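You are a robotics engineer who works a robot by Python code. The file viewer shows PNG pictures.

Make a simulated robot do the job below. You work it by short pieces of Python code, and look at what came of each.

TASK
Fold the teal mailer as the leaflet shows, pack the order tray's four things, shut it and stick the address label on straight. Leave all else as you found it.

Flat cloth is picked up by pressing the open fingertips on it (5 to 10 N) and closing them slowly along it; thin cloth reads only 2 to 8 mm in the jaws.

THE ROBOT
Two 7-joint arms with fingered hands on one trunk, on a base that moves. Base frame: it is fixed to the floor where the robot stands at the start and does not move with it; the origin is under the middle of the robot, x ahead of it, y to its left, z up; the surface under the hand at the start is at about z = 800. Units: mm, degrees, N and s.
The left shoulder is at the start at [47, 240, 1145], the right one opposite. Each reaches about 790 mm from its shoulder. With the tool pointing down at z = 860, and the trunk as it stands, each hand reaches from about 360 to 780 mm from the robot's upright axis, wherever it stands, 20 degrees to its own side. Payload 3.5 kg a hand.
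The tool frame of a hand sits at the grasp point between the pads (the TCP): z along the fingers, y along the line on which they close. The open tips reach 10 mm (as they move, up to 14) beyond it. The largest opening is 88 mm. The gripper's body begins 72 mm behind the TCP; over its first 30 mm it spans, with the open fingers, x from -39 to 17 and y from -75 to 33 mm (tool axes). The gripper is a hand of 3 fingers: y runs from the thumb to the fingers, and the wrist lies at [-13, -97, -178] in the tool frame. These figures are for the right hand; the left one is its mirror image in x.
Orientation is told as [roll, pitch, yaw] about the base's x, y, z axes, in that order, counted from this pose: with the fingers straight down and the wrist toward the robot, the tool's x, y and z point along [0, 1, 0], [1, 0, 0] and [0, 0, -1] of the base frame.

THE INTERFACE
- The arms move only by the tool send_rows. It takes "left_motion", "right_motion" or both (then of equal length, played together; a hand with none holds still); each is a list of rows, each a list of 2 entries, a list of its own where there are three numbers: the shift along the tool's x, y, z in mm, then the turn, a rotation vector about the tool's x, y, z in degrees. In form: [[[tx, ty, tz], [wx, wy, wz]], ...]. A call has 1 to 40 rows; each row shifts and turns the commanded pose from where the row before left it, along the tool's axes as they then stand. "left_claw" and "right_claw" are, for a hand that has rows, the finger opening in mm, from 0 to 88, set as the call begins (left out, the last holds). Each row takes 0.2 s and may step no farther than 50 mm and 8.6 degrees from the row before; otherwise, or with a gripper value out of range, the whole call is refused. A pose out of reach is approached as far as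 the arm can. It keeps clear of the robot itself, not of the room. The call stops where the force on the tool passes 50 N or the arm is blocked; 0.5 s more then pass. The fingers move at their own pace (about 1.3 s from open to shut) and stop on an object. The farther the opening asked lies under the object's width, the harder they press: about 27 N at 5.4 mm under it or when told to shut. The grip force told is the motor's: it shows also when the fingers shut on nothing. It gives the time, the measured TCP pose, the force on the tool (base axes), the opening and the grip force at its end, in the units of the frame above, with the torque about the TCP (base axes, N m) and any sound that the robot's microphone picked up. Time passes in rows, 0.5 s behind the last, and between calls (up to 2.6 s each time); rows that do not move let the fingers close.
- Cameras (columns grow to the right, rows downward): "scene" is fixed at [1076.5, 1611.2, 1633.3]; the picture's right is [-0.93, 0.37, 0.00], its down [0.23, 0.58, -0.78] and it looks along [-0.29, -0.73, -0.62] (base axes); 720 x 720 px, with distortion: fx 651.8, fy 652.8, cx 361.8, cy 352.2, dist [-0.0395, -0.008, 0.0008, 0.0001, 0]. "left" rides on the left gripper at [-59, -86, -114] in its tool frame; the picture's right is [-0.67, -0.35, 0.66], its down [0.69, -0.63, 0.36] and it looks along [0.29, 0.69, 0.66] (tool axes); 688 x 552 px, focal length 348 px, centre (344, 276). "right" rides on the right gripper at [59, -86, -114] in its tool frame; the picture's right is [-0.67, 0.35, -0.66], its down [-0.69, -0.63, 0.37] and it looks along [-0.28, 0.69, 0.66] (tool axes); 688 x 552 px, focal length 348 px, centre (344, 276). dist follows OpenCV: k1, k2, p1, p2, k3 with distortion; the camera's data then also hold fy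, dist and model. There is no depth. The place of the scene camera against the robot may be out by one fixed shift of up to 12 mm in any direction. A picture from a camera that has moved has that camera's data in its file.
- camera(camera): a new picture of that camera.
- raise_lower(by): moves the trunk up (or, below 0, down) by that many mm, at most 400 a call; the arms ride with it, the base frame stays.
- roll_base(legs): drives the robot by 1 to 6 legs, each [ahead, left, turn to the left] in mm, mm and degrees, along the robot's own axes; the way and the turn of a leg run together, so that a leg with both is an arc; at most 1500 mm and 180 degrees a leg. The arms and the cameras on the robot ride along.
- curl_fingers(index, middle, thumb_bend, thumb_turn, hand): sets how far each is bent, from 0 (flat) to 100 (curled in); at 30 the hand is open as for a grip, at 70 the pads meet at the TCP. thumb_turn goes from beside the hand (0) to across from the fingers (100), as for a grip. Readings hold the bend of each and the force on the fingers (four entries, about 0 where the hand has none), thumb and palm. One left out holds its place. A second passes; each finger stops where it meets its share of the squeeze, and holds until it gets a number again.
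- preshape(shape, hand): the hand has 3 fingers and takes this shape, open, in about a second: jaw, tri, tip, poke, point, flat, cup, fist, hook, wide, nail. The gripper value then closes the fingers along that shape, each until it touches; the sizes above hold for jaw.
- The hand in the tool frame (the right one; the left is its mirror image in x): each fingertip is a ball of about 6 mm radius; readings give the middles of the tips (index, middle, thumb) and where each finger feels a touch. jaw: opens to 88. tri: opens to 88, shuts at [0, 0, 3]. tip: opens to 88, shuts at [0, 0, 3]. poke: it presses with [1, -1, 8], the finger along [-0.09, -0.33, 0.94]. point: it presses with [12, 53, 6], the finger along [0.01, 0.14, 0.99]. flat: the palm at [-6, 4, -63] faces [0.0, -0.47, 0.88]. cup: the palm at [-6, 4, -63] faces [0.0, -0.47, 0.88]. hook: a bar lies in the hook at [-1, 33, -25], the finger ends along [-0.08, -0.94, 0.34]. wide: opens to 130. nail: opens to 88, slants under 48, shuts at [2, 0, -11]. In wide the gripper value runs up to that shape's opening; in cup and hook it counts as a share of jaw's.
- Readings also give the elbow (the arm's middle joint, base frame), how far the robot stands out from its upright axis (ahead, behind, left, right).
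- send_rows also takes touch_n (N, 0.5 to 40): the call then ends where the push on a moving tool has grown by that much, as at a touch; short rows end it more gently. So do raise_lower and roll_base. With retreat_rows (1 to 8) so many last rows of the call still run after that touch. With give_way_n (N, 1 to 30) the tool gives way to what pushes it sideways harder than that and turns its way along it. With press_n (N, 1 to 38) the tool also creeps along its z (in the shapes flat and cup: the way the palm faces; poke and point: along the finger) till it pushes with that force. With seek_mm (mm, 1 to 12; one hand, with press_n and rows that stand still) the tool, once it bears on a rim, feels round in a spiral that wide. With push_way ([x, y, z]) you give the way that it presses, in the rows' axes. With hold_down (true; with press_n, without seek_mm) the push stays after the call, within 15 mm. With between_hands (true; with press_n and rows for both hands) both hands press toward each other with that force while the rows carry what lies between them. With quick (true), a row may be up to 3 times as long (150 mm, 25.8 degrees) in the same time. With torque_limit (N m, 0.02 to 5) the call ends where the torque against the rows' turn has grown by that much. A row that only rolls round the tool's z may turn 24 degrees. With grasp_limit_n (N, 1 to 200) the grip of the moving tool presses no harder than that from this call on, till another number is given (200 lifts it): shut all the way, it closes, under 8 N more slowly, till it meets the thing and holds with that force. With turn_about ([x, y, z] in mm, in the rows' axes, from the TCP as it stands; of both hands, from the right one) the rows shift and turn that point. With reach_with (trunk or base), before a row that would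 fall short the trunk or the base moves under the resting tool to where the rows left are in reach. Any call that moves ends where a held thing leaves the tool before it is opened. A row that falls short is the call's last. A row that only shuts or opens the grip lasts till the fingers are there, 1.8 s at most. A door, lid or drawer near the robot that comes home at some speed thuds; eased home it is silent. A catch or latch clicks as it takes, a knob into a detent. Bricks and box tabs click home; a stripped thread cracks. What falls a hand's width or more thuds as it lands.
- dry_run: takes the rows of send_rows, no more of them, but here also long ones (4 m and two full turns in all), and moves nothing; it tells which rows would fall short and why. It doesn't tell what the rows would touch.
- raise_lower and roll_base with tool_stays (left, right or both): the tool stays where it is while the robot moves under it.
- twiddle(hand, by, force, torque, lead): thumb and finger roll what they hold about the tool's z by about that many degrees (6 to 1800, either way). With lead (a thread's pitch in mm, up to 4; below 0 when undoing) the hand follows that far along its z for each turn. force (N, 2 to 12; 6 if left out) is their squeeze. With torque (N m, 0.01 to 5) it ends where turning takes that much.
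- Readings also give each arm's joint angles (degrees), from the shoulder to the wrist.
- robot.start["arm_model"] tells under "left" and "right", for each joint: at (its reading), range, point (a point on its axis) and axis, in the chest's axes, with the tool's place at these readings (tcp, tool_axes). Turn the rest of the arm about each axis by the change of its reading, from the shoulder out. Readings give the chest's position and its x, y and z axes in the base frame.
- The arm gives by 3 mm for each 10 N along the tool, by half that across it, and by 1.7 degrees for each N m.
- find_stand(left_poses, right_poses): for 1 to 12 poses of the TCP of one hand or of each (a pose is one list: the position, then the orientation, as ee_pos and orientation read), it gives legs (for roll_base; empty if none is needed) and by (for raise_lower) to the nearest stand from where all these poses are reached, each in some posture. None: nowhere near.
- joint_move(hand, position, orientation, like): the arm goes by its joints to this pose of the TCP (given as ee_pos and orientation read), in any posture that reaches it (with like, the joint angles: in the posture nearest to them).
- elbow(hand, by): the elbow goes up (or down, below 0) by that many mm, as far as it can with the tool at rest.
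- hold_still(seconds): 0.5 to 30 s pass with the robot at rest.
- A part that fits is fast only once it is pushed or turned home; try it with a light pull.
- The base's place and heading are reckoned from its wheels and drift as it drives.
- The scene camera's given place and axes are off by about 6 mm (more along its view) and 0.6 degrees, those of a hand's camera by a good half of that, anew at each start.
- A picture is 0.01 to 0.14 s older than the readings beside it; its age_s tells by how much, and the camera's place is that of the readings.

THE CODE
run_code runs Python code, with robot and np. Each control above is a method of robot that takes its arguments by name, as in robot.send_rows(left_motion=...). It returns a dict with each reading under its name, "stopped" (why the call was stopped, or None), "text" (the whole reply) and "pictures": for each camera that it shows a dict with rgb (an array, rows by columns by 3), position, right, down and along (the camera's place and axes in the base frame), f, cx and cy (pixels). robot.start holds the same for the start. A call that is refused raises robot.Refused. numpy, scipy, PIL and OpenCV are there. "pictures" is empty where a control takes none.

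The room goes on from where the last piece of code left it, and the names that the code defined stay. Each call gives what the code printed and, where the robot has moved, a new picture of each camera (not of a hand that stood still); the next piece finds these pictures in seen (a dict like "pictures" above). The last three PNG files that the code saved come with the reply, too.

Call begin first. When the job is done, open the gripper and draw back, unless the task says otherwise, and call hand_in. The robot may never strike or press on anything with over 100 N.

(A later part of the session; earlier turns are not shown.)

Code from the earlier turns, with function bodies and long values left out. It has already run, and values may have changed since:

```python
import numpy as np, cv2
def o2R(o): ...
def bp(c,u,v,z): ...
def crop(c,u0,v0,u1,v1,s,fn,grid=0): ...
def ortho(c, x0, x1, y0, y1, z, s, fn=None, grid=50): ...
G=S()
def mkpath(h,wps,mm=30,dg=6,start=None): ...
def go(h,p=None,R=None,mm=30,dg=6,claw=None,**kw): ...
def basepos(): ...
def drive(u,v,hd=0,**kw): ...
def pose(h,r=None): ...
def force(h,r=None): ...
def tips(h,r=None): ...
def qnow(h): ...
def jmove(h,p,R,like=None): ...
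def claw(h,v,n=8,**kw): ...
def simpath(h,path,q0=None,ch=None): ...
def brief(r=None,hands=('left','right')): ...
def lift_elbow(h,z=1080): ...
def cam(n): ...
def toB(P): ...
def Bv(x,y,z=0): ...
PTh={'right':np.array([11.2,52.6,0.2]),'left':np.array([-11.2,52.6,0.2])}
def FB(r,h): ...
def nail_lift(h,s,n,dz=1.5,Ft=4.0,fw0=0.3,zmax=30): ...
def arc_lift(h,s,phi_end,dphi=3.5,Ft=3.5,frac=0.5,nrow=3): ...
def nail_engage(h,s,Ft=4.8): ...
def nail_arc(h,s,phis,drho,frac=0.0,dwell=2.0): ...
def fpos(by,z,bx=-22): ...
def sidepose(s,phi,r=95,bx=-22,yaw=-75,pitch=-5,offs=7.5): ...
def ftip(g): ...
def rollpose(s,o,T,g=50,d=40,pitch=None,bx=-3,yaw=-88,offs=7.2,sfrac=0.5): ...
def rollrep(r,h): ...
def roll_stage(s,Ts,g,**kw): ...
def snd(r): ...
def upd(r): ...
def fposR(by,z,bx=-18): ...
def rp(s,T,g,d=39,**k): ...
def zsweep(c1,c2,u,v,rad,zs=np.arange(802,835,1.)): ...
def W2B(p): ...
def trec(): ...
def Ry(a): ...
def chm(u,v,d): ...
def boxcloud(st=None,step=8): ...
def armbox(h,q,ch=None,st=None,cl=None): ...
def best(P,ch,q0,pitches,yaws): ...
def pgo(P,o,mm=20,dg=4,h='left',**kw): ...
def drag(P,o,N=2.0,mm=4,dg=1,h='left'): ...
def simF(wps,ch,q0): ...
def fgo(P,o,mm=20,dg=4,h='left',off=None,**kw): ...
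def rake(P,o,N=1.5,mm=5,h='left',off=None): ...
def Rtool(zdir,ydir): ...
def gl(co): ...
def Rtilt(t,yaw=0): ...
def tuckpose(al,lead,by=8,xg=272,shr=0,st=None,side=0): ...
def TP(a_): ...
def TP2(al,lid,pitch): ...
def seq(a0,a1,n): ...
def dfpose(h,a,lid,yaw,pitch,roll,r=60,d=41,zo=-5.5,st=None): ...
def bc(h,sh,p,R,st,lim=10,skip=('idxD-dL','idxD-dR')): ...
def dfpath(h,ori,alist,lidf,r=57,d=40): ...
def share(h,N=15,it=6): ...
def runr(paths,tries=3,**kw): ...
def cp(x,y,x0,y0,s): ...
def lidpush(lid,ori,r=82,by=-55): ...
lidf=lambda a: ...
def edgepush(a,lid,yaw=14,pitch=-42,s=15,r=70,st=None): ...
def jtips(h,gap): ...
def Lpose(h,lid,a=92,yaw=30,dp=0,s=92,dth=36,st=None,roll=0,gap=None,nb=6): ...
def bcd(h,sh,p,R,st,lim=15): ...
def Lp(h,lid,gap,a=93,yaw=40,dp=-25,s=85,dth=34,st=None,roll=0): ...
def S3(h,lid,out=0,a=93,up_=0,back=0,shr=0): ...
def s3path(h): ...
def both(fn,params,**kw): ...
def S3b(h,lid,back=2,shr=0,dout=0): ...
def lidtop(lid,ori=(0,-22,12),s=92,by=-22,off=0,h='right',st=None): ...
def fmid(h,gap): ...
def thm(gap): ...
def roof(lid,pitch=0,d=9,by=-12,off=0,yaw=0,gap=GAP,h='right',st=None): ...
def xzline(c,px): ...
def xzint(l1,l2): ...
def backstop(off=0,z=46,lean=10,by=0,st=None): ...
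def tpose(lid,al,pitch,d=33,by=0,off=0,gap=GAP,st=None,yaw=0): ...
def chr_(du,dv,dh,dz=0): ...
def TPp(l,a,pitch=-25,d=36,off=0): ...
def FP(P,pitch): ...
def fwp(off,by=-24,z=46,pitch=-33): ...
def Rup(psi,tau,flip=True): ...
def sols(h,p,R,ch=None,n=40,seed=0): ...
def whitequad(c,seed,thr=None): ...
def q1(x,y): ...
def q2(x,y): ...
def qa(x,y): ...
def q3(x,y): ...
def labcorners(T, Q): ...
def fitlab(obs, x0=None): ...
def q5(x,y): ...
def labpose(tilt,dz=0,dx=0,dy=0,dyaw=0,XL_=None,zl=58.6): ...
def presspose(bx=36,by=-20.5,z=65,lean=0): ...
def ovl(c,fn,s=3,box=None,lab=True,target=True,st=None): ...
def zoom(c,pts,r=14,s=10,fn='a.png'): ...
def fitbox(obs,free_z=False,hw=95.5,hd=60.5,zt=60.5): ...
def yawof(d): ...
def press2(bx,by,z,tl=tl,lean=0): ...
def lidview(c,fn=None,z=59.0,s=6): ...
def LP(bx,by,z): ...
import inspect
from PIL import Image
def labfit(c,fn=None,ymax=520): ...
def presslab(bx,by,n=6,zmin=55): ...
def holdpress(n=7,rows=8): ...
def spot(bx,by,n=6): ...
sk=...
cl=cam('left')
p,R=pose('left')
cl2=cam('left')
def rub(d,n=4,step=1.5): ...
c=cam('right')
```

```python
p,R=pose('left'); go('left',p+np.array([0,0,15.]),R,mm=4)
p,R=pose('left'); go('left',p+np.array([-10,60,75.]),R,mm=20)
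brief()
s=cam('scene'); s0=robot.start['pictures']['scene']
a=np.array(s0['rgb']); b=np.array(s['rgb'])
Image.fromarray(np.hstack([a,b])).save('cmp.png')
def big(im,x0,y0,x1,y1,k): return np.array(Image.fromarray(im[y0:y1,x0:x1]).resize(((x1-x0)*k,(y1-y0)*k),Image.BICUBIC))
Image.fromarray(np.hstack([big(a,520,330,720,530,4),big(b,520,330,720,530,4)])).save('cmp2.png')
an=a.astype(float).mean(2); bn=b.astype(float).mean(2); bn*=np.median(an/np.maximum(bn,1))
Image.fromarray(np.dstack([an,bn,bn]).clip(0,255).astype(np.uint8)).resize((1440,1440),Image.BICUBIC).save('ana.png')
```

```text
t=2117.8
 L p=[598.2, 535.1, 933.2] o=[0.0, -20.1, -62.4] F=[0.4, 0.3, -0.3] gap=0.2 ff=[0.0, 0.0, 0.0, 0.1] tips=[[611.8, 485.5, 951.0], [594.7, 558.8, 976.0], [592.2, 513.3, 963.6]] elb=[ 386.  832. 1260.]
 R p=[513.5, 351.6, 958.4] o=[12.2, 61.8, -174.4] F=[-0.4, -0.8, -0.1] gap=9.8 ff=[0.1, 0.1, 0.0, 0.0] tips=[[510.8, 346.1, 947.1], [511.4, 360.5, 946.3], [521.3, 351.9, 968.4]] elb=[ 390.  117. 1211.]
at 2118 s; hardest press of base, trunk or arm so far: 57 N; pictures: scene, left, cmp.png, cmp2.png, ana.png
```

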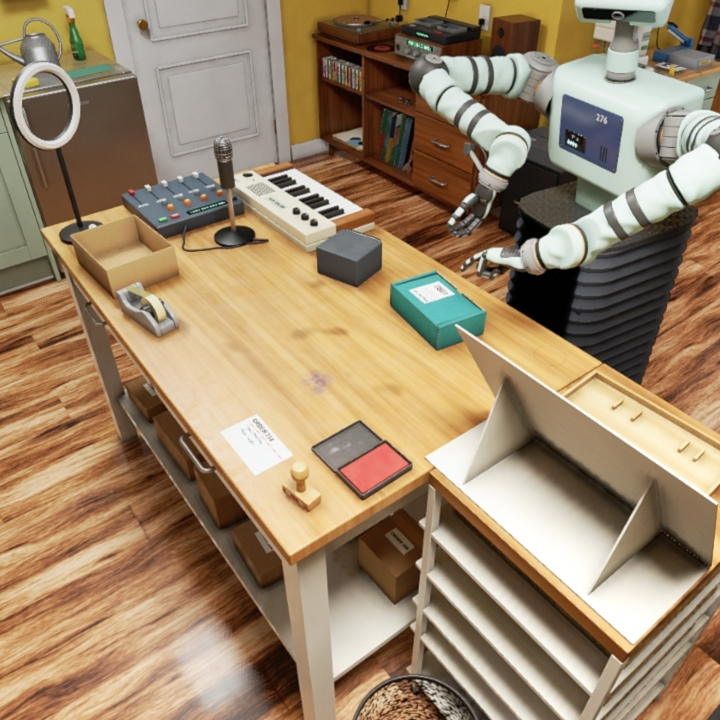

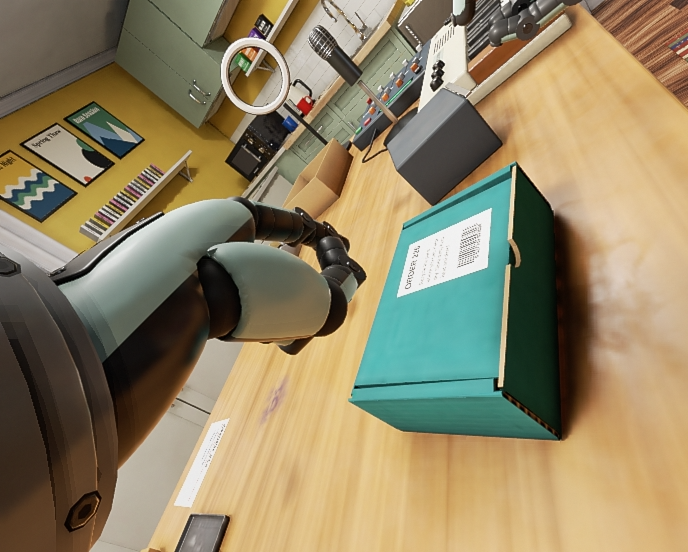

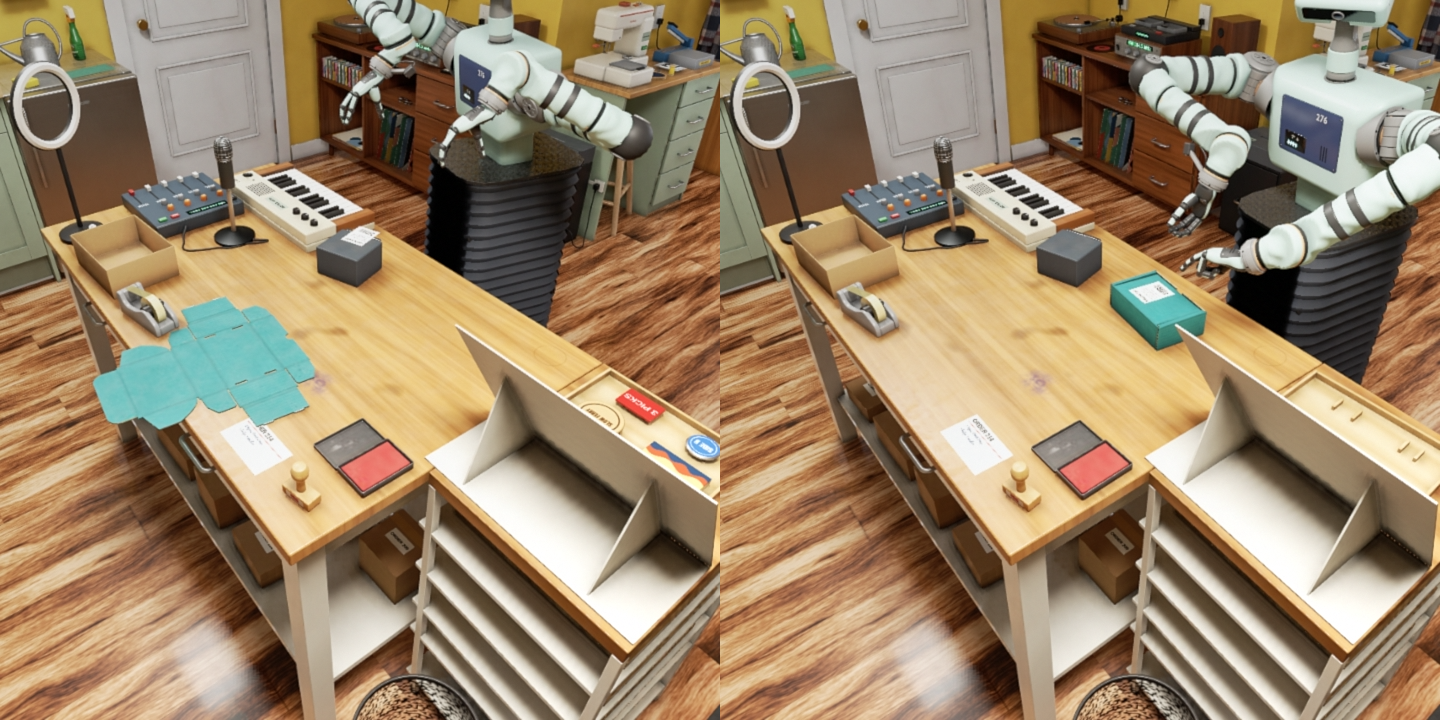

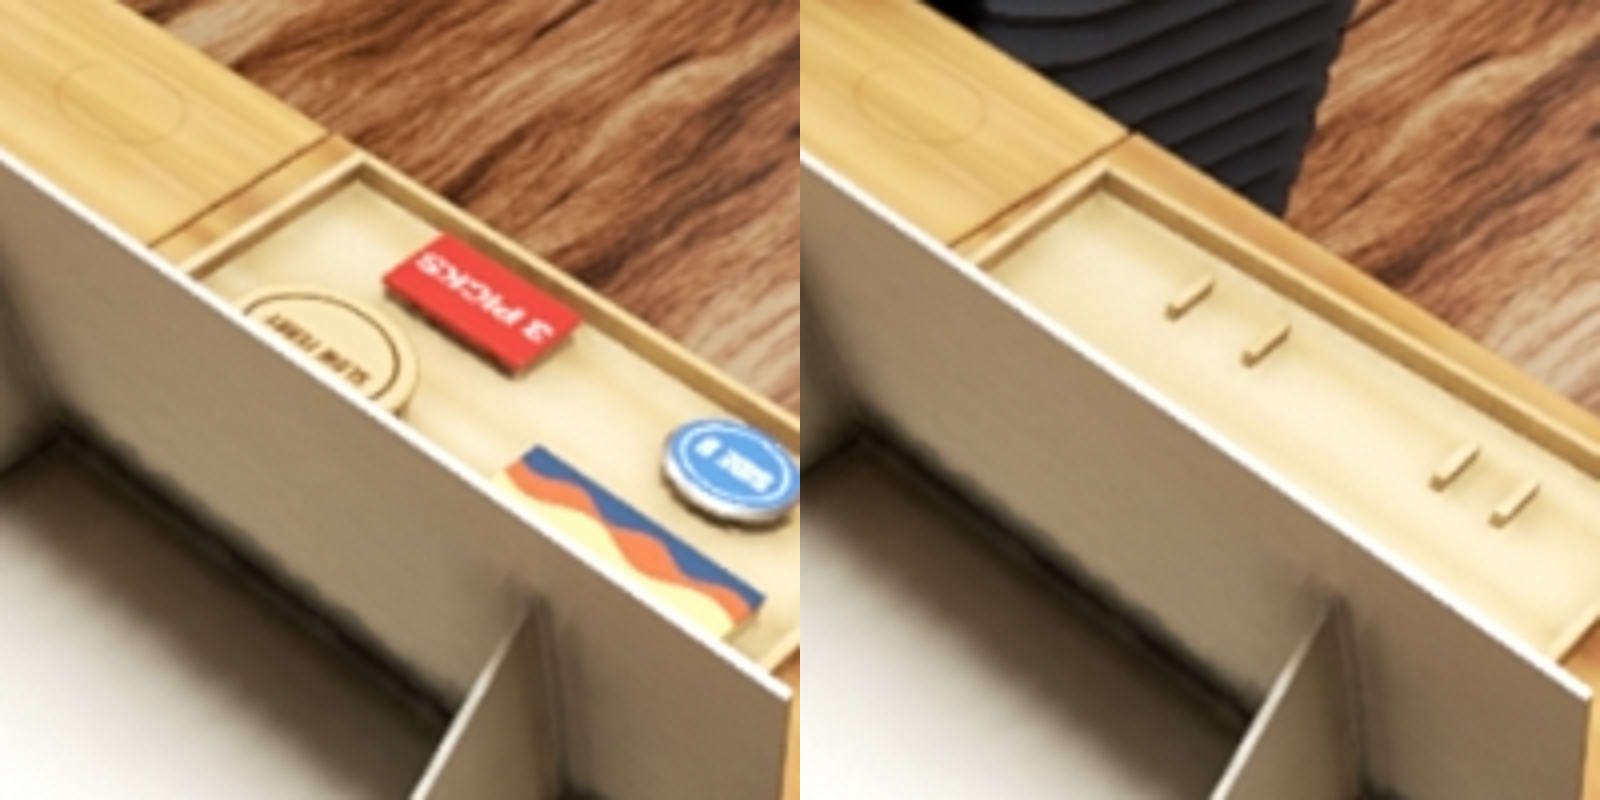

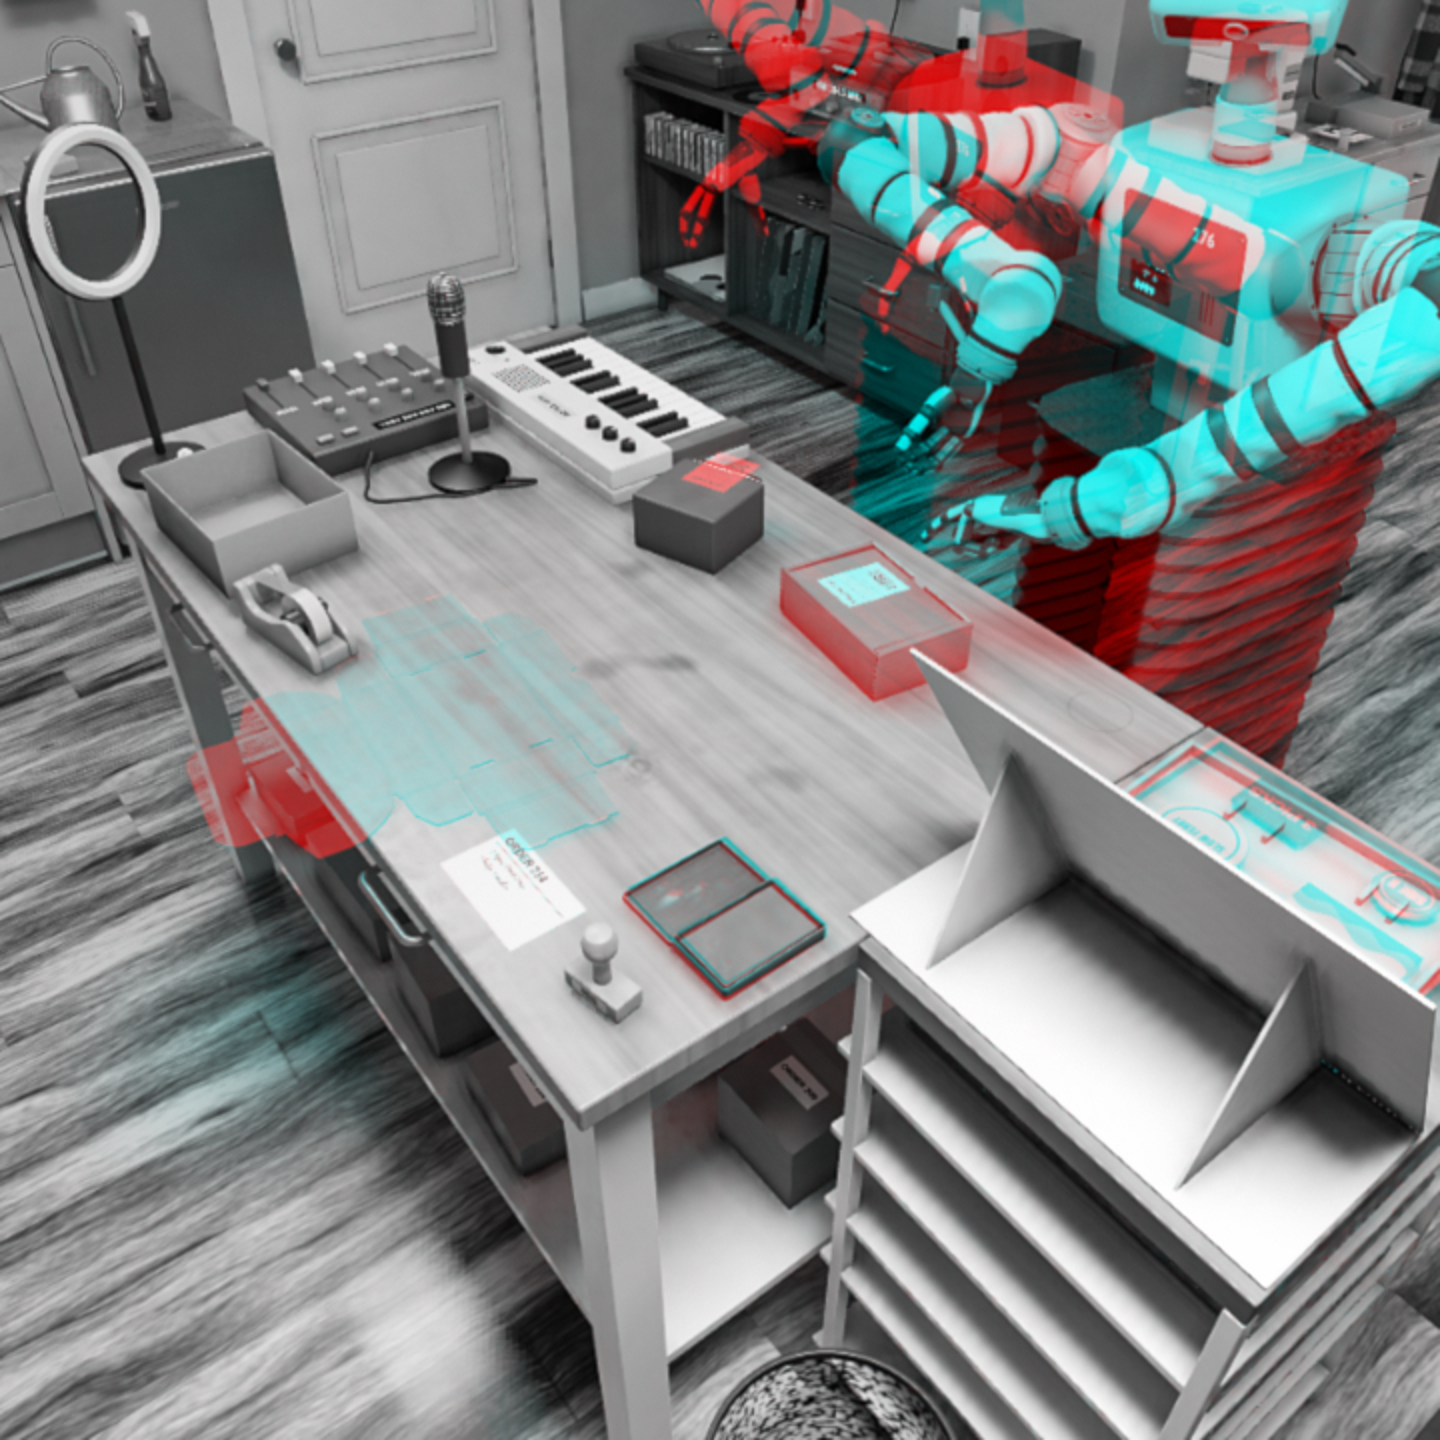

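```python
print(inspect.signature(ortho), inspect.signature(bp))
def o2(c,fn):
    ortho(c,430,700,720,1120,820,3,fn,20)
try:
    s0c=dict(s); s0c['rgb']=a
    o2(s0c,'t0.png'); o2(s,'t1.png')
except Exception as e: print(e)
for nm,q in (('start NR',(610.5,369)),('now NR',(596.3,372)),('start near edge',(720,330+418/4)),('now near edge',(720,330+437/4)),('start right edge',(520+183/4,330+263/4)),('now right edge',(520+172/4,330+260/4))):
    print(nm,np.round(bp(s,q[0],q[1],820),1))
print(basepos())
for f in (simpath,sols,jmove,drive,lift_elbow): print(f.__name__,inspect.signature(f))
```

```text
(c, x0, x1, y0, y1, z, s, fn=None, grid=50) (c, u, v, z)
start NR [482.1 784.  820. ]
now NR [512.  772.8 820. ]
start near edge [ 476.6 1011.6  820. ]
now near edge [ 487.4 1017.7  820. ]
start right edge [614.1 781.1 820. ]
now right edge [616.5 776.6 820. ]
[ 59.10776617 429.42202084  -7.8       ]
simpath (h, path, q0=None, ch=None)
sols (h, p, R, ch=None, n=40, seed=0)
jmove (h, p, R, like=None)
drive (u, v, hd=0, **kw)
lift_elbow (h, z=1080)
at 2118 s; hardest press of base, trunk or arm so far: 57 N; pictures: t0.png, t1.png
```

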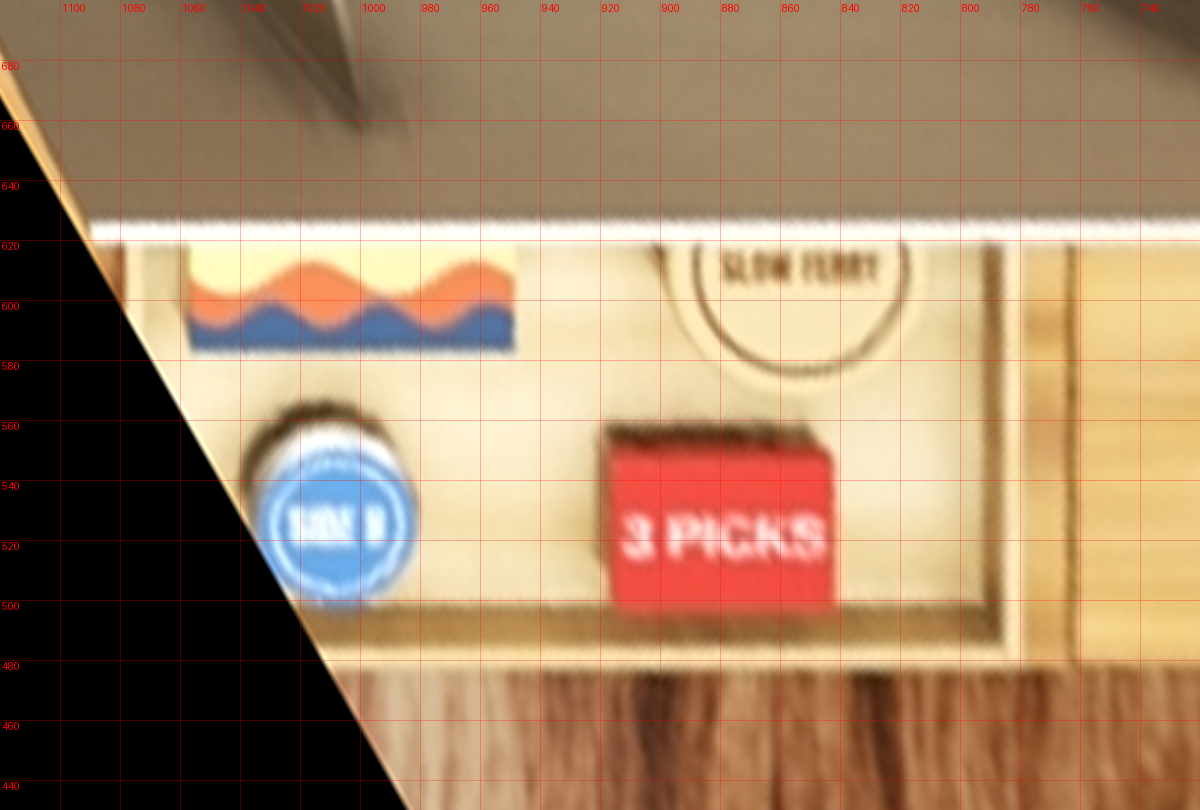

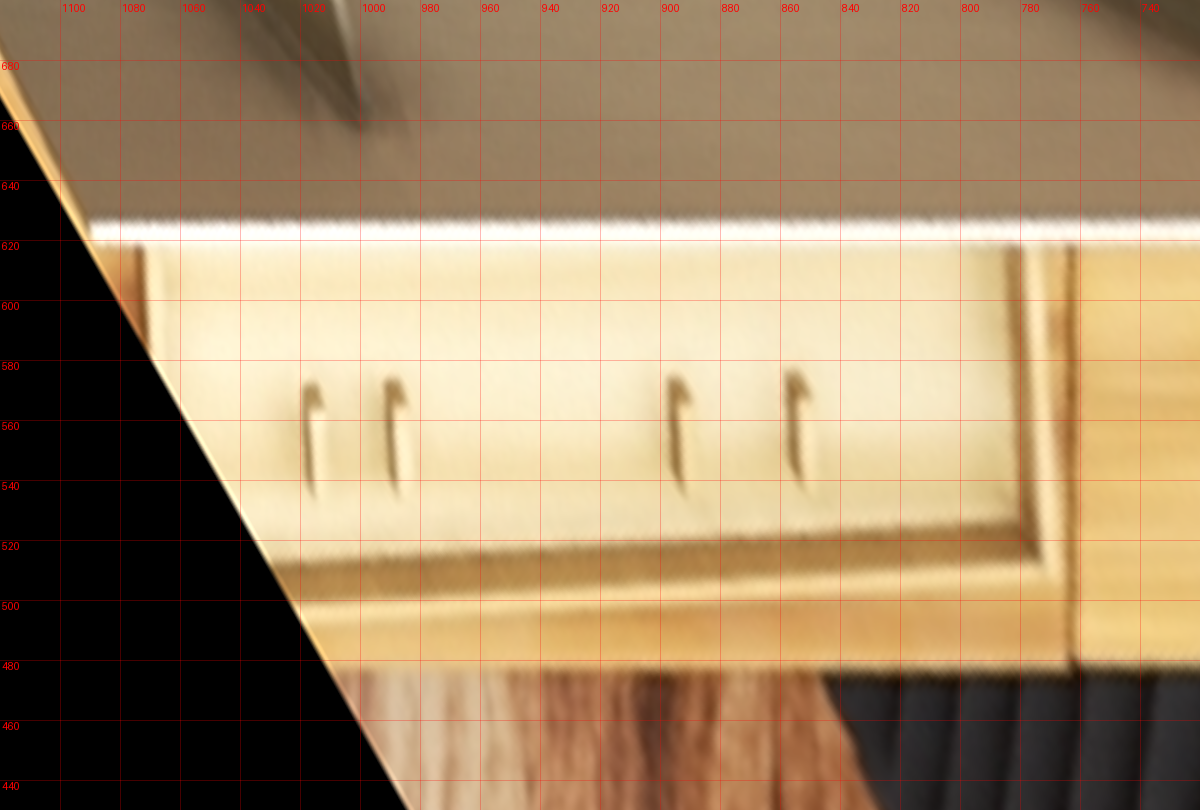

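```python
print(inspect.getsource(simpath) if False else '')
p,R=pose('left')
for yaw in (-40,-25,-10,5):
    Rt=o2R([0,-5,yaw]); pt=np.array([525,920,816.])-Rt@PTh['left']
    path=mkpath('left',[(p+np.array([-30,60,20]),R),(pt+np.array([0,0,110]),Rt),(pt,Rt),(pt+np.array([-32,8,0]),Rt)],30,6)
    try:
        out=simpath('left',path)
        print(yaw,type(out), out if not isinstance(out,(list,tuple)) else [np.round(x,0) if isinstance(x,np.ndarray) else x for x in out][-4:])
    except Exception as e: print(yaw,'err',e)
print(np.round(qnow('left')), PTh)
```

```text
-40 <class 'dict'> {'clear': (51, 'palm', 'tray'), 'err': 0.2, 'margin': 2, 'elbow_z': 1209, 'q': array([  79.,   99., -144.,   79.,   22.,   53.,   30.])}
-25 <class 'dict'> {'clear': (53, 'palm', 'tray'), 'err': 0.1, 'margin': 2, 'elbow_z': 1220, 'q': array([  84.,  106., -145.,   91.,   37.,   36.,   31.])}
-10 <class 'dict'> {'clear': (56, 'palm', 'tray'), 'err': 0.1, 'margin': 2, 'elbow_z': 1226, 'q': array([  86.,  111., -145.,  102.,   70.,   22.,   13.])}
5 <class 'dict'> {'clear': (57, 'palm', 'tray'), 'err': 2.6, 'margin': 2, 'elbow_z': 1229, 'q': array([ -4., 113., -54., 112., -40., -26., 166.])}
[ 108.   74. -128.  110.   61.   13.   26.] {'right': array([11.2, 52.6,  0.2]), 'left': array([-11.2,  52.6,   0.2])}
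at 2118 s; hardest press of base, trunk or arm so far: 57 N; pictures: none, as the robot has not moved
```

```python
drive(40,690,0)
brief(); print(basepos())
p,R=pose('left')
for yaw in (-50,-35,-20):
    Rt=o2R([0,-5,yaw]); pt=np.array([525,920,816.])-Rt@PTh['left']
    path=mkpath('left',[(pt+np.array([0,0,110]),Rt),(pt,Rt),(pt+np.array([-32,8,0]),Rt)],30,6)
    print(yaw,simpath('left',path))
```

```text
base [4.10320496e+01 6.94285511e+02 1.00000000e-01] None
t=2121.3
 L p=[555.1, 874.1, 934.1] o=[0.0, -20.3, -54.5] F=[-0.9, 0.0, 0.4] gap=0.2 ff=[0.0, 0.0, 0.0, 0.0] tips=[[575.3, 826.9, 952.0], [548.3, 897.2, 976.9], [552.1, 851.7, 964.6]] elb=[ 306. 1139. 1263.]
 R p=[497.4, 680.8, 960.3] o=[12.5, 61.8, -166.4] F=[-0.4, -0.7, -0.3] gap=9.8 ff=[0.0, 0.1, 0.1, 0.0] tips=[[495.5, 675.0, 949.0], [494.2, 689.4, 948.2], [505.1, 682.3, 970.3]] elb=[ 409.  430. 1210.]
[4.10320496e+01 6.94285511e+02 1.00000000e-01]
-50 {'clear': (51, 'palm', 'tray'), 'err': 0.1, 'margin': 2, 'elbow_z': 1194, 'q': array([  83.,   84., -118.,  113.,  -15.,    1.,   93.])}
-35 {'clear': (52, 'palm', 'tray'), 'err': 0.2, 'margin': 18, 'elbow_z': 1159, 'q': array([ 59.,  87., -91., 122.,  26., -22.,  68.])}
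-20 {'clear': (54, 'palm', 'tray'), 'err': 0.2, 'margin': 10, 'elbow_z': 1125, 'q': array([ 47.,  84., -78., 129.,  24., -45.,  89.])}
at 2121 s; hardest press of base, trunk or arm so far: 57 N; pictures: scene, right, left
```

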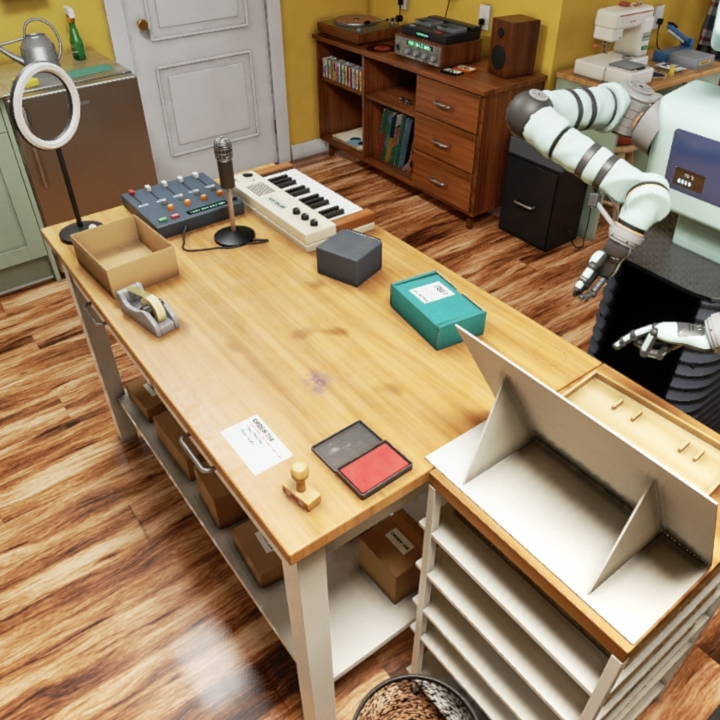

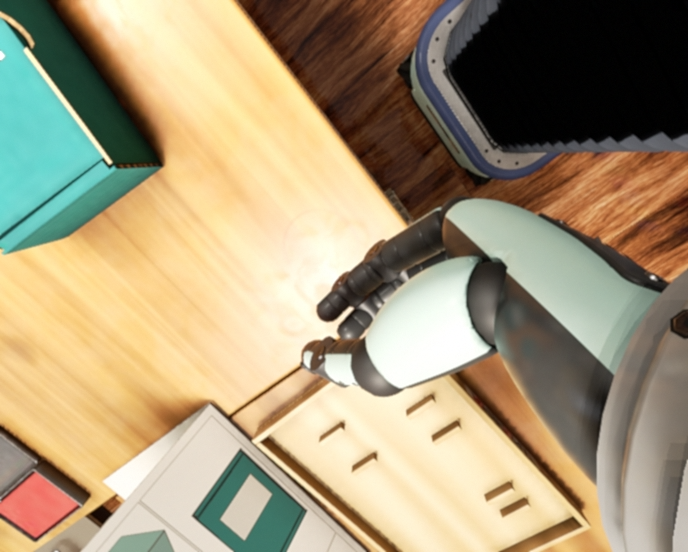

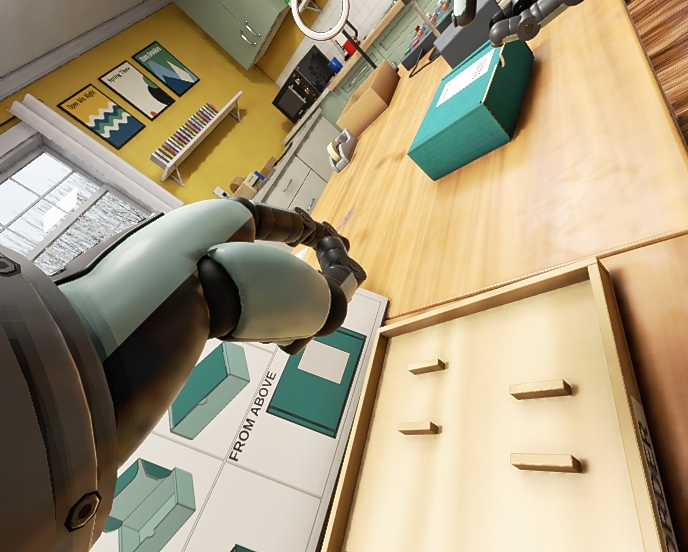

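```python
Rt=o2R([0,-3,-36])
def TP(u,v,z): return np.array([u,v,z],float)-Rt@PTh['left'],Rt
go('left',*TP(530,922,930),mm=20,dg=4)
brief(hands=['left'])
go('left',*TP(527,922,858),mm=10,touch_n=4)
brief(hands=['left'])
cr=cam('right'); ortho(cr,440,740,740,1100,820,3,'t1.png',20)
```

```text
t=2124.5
 L p=[494.3, 961.4, 927.1] o=[-0.1, -3.1, -36.1] F=[-0.2, -0.4, -1.1] gap=0.2 ff=[0.1, 0.1, 0.0, 0.1] tips=[[530.9, 921.2, 929.4], [491.7, 973.2, 974.7], [505.2, 934.4, 951.4]] elb=[ 233. 1190. 1260.]
t=2127.8
 L p=[491.5, 960.8, 855.9] o=[-0.1, -3.1, -36.1] F=[-0.6, 0.4, 0.4] gap=0.2 ff=[0.0, 0.0, 0.1, 0.1] tips=[[528.1, 920.6, 858.2], [488.9, 972.6, 903.5], [502.5, 933.8, 880.2]] elb=[ 251. 1192. 1213.]
at 2128 s; hardest press of base, trunk or arm so far: 57 N; pictures: scene, left, t1.png
```

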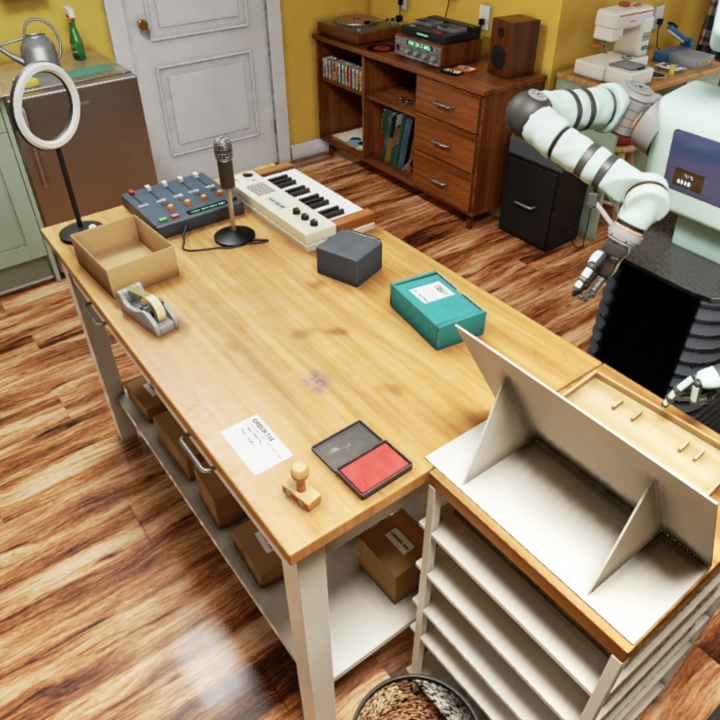

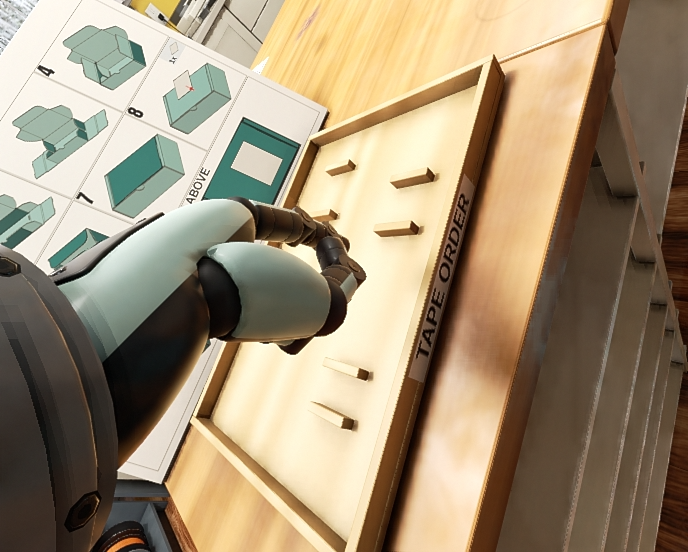

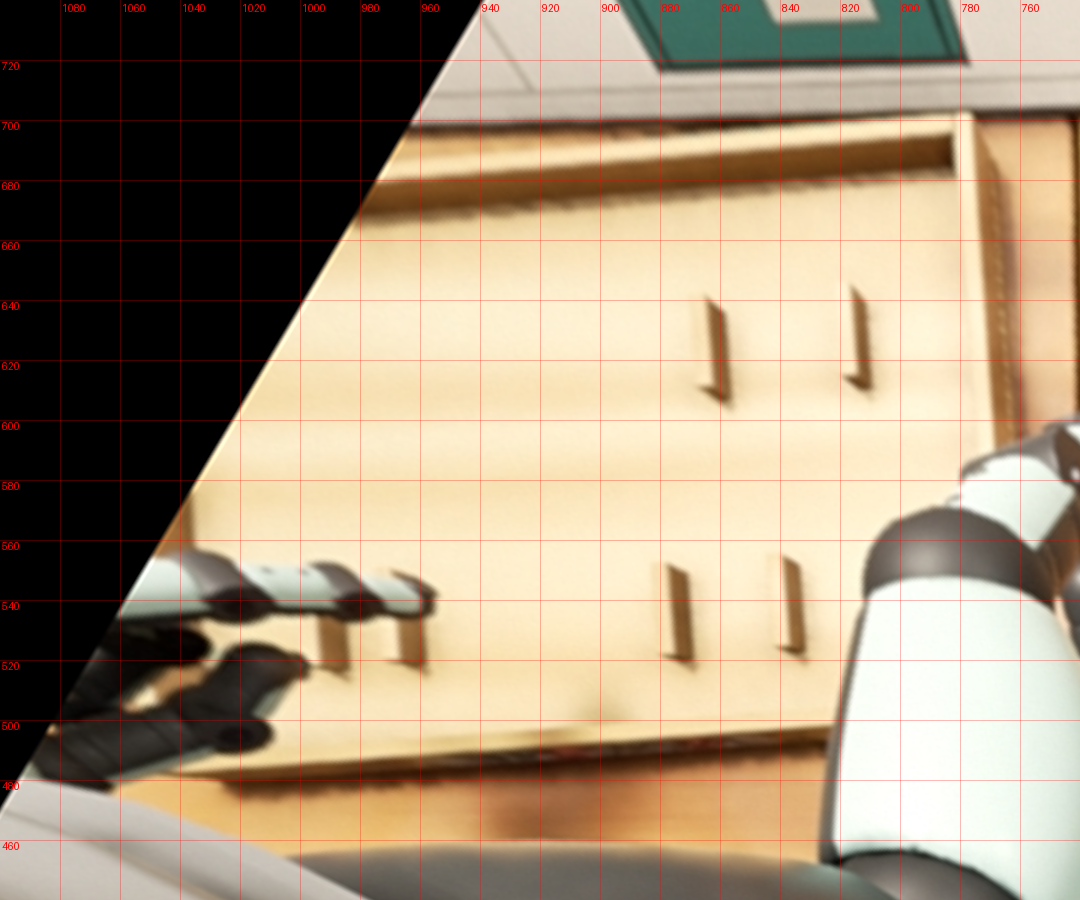

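```python
go('left',*TP(522,918,828),mm=4,touch_n=3)
go('left',*TP(522,918,808),mm=1.0,touch_n=1.5)
brief(hands=['left'])
zt=tips('left')[0][2]
go('left',*TP(522,918,zt+3.5),mm=1.5)
brief(hands=['left'])
go('left',*TP(498,918,zt+3.5),mm=1.0,touch_n=1.2)
brief(hands=['left'])
```

```text
t=2134.5 STOP stopped in row 21 (left hand): the force on the tool changed by as much as was asked; the comma
 L p=[484.7, 957.6, 806.2] o=[0.1, -3.7, -36.0] F=[0.7, 0.4, 1.4] gap=0.2 ff=[1.4, 0.0, 0.0, 0.0] tips=[[521.2, 917.4, 809.6], [481.6, 969.5, 853.7], [495.5, 930.7, 830.7]] elb=[ 254. 1194. 1168.]
 left_touch: [[-12.2, 54.2, 3.2], None, None]
t=2135.6
 L p=[485.8, 958.2, 812.3] o=[-0.0, -2.6, -36.0] F=[-0.4, 0.0, 0.3] gap=0.2 ff=[0.0, 0.1, 0.0, 0.0] tips=[[522.3, 918.0, 814.7], [483.5, 969.7, 860.0], [497.0, 931.1, 836.4]] elb=[ 259. 1196. 1172.]
t=2140.0 STOP stopped in row 20 (left hand): the force on the tool changed by as much as was asked; the comma
 L p=[469.0, 957.7, 811.0] o=[-0.1, -2.6, -36.0] F=[0.0, 0.1, -0.5] gap=80.4 ff=[0.1, 0.0, 0.0, 0.1] tips=[[505.5, 917.5, 813.4], [466.7, 969.3, 858.6], [480.1, 930.6, 835.1]] elb=[ 245. 1199. 1169.]
at 2140 s; hardest press of base, trunk or arm so far: 57 N; pictures: scene, left
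```

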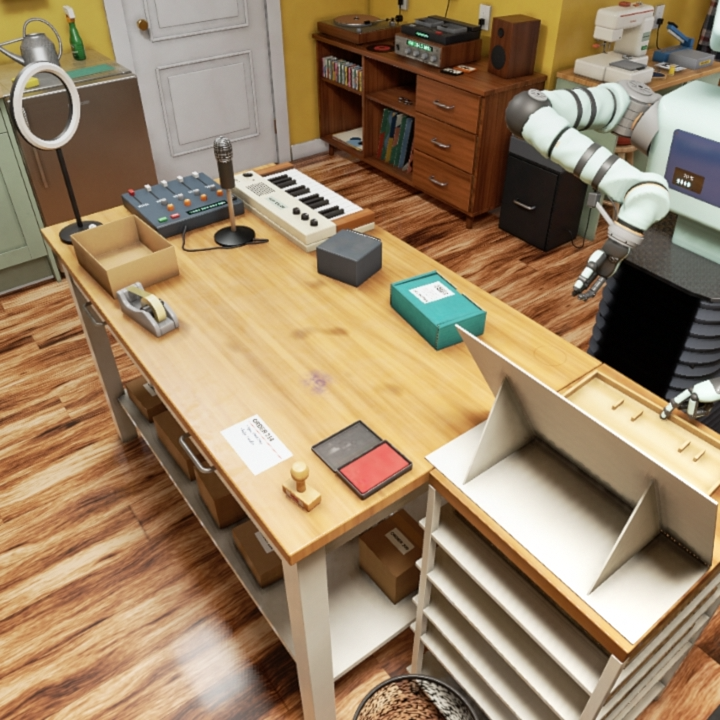

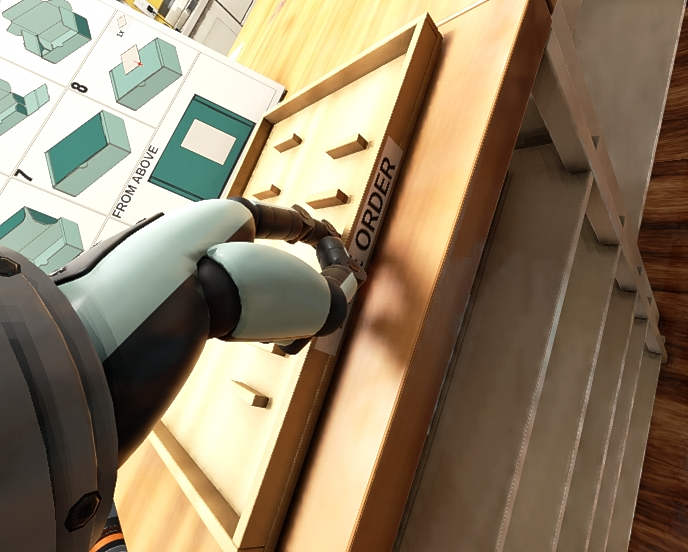

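```python
go('left',*TP(491.5,922,813.5),mm=1.5,touch_n=8)
brief(hands=['left'])
s=cam('scene'); o2(s,'t1.png')
```

```text
t=2142.5
 L p=[455.9, 962.7, 811.1] o=[-0.2, -3.1, -35.9] F=[1.2, -0.0, -0.3] gap=80.4 ff=[1.0, 0.0, 0.1, 0.0] tips=[[490.3, 922.6, 814.4], [453.3, 974.5, 858.7], [467.0, 935.8, 835.4]] elb=[ 233. 1205. 1167.]
 left_touch: [[-15.5, 46.8, -6.6], None, None]
at 2143 s; hardest press of base, trunk or arm so far: 57 N; pictures: scene, left, t1.png
```

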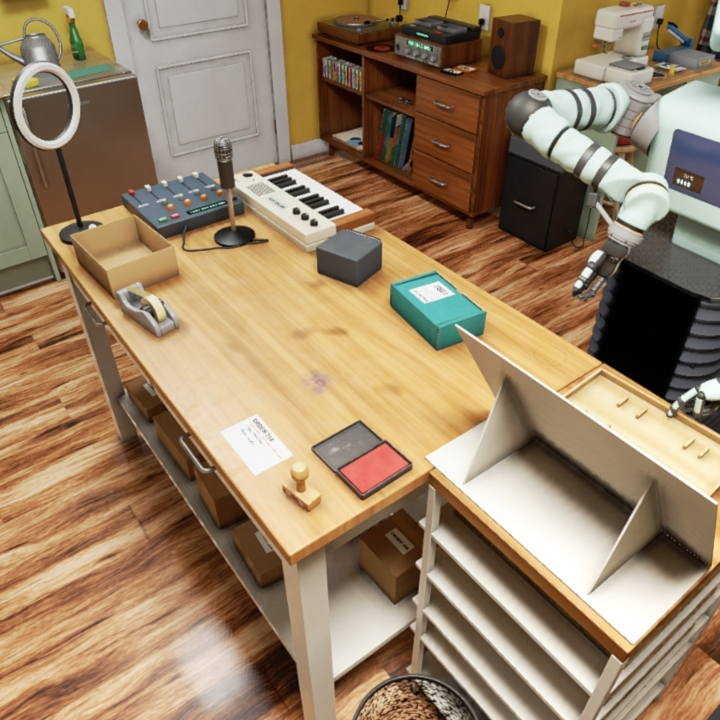

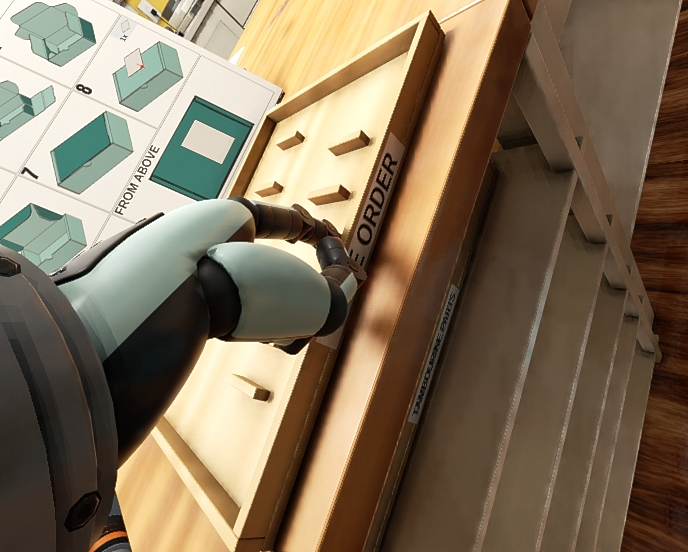

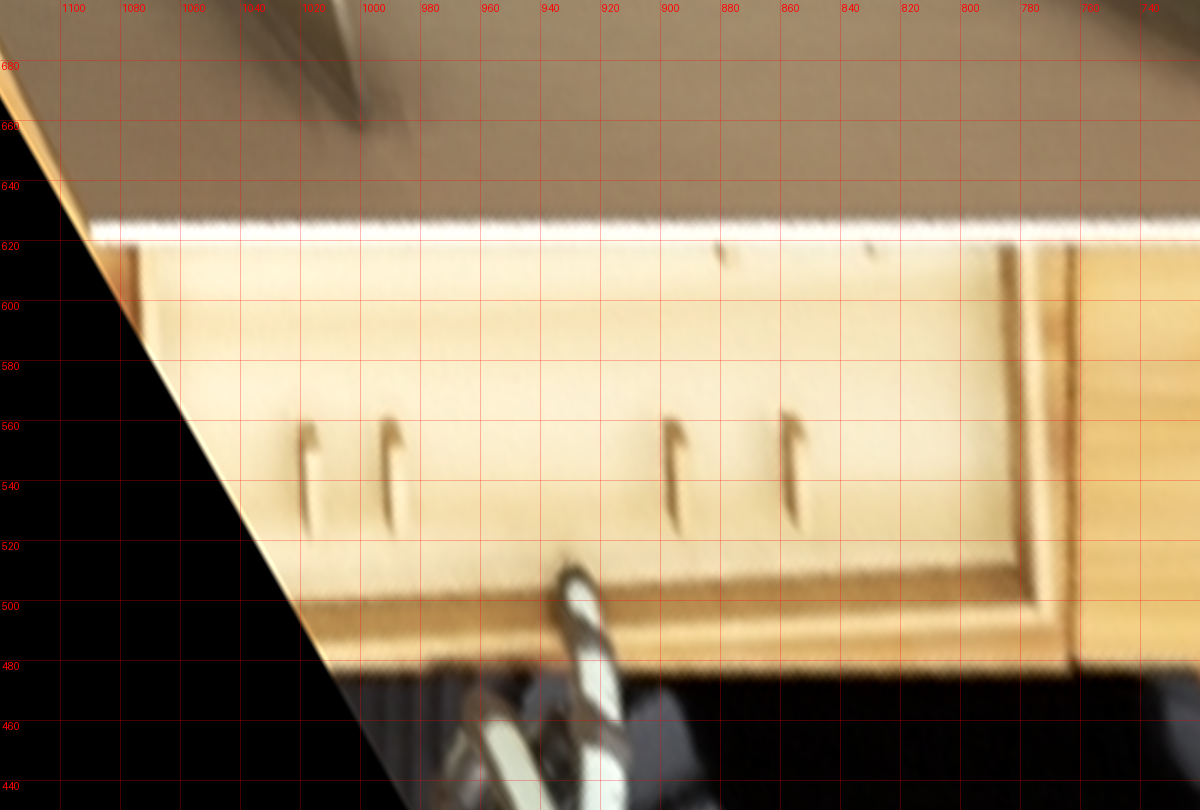

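```python
go('left',*TP(500,922,815),mm=3)
go('left',*TP(503,920,845),mm=6)
go('left',*TP(513,800,845),mm=20)
go('left',*TP(513,800,826),mm=4,touch_n=3)
go('left',*TP(513,800,814),mm=1.5,touch_n=2)
brief(hands=['left'])
go('left',*TP(498,800,814),mm=1.5,touch_n=6)
go('left',*TP(487.5,806,814),mm=1.5,touch_n=8)
brief(hands=['left'])
s=cam('scene'); o2(s,'t1.png')
```

```text
t=2150.1
 L p=[478.2, 839.8, 811.2] o=[0.0, -3.0, -35.9] F=[0.7, -0.1, -0.3] gap=0.0 ff=[0.0, 0.0, 0.0, 0.1] tips=[[513.3, 799.4, 814.0], [475.6, 851.5, 858.8], [489.3, 812.8, 835.4]] elb=[ 310. 1150. 1126.]
t=2155.0
 L p=[452.7, 846.9, 811.6] o=[0.0, -3.1, -35.9] F=[0.4, -0.6, -0.5] gap=80.5 ff=[0.7, 0.0, 0.1, 0.1] tips=[[487.1, 805.6, 814.1], [450.0, 858.7, 859.2], [463.7, 820.0, 835.9]] elb=[ 300. 1162. 1125.]
 left_touch: [[-14.8, 47.4, -5.4], None, None]
at 2155 s; hardest press of base, trunk or arm so far: 57 N; pictures: scene, left, t1.png
```

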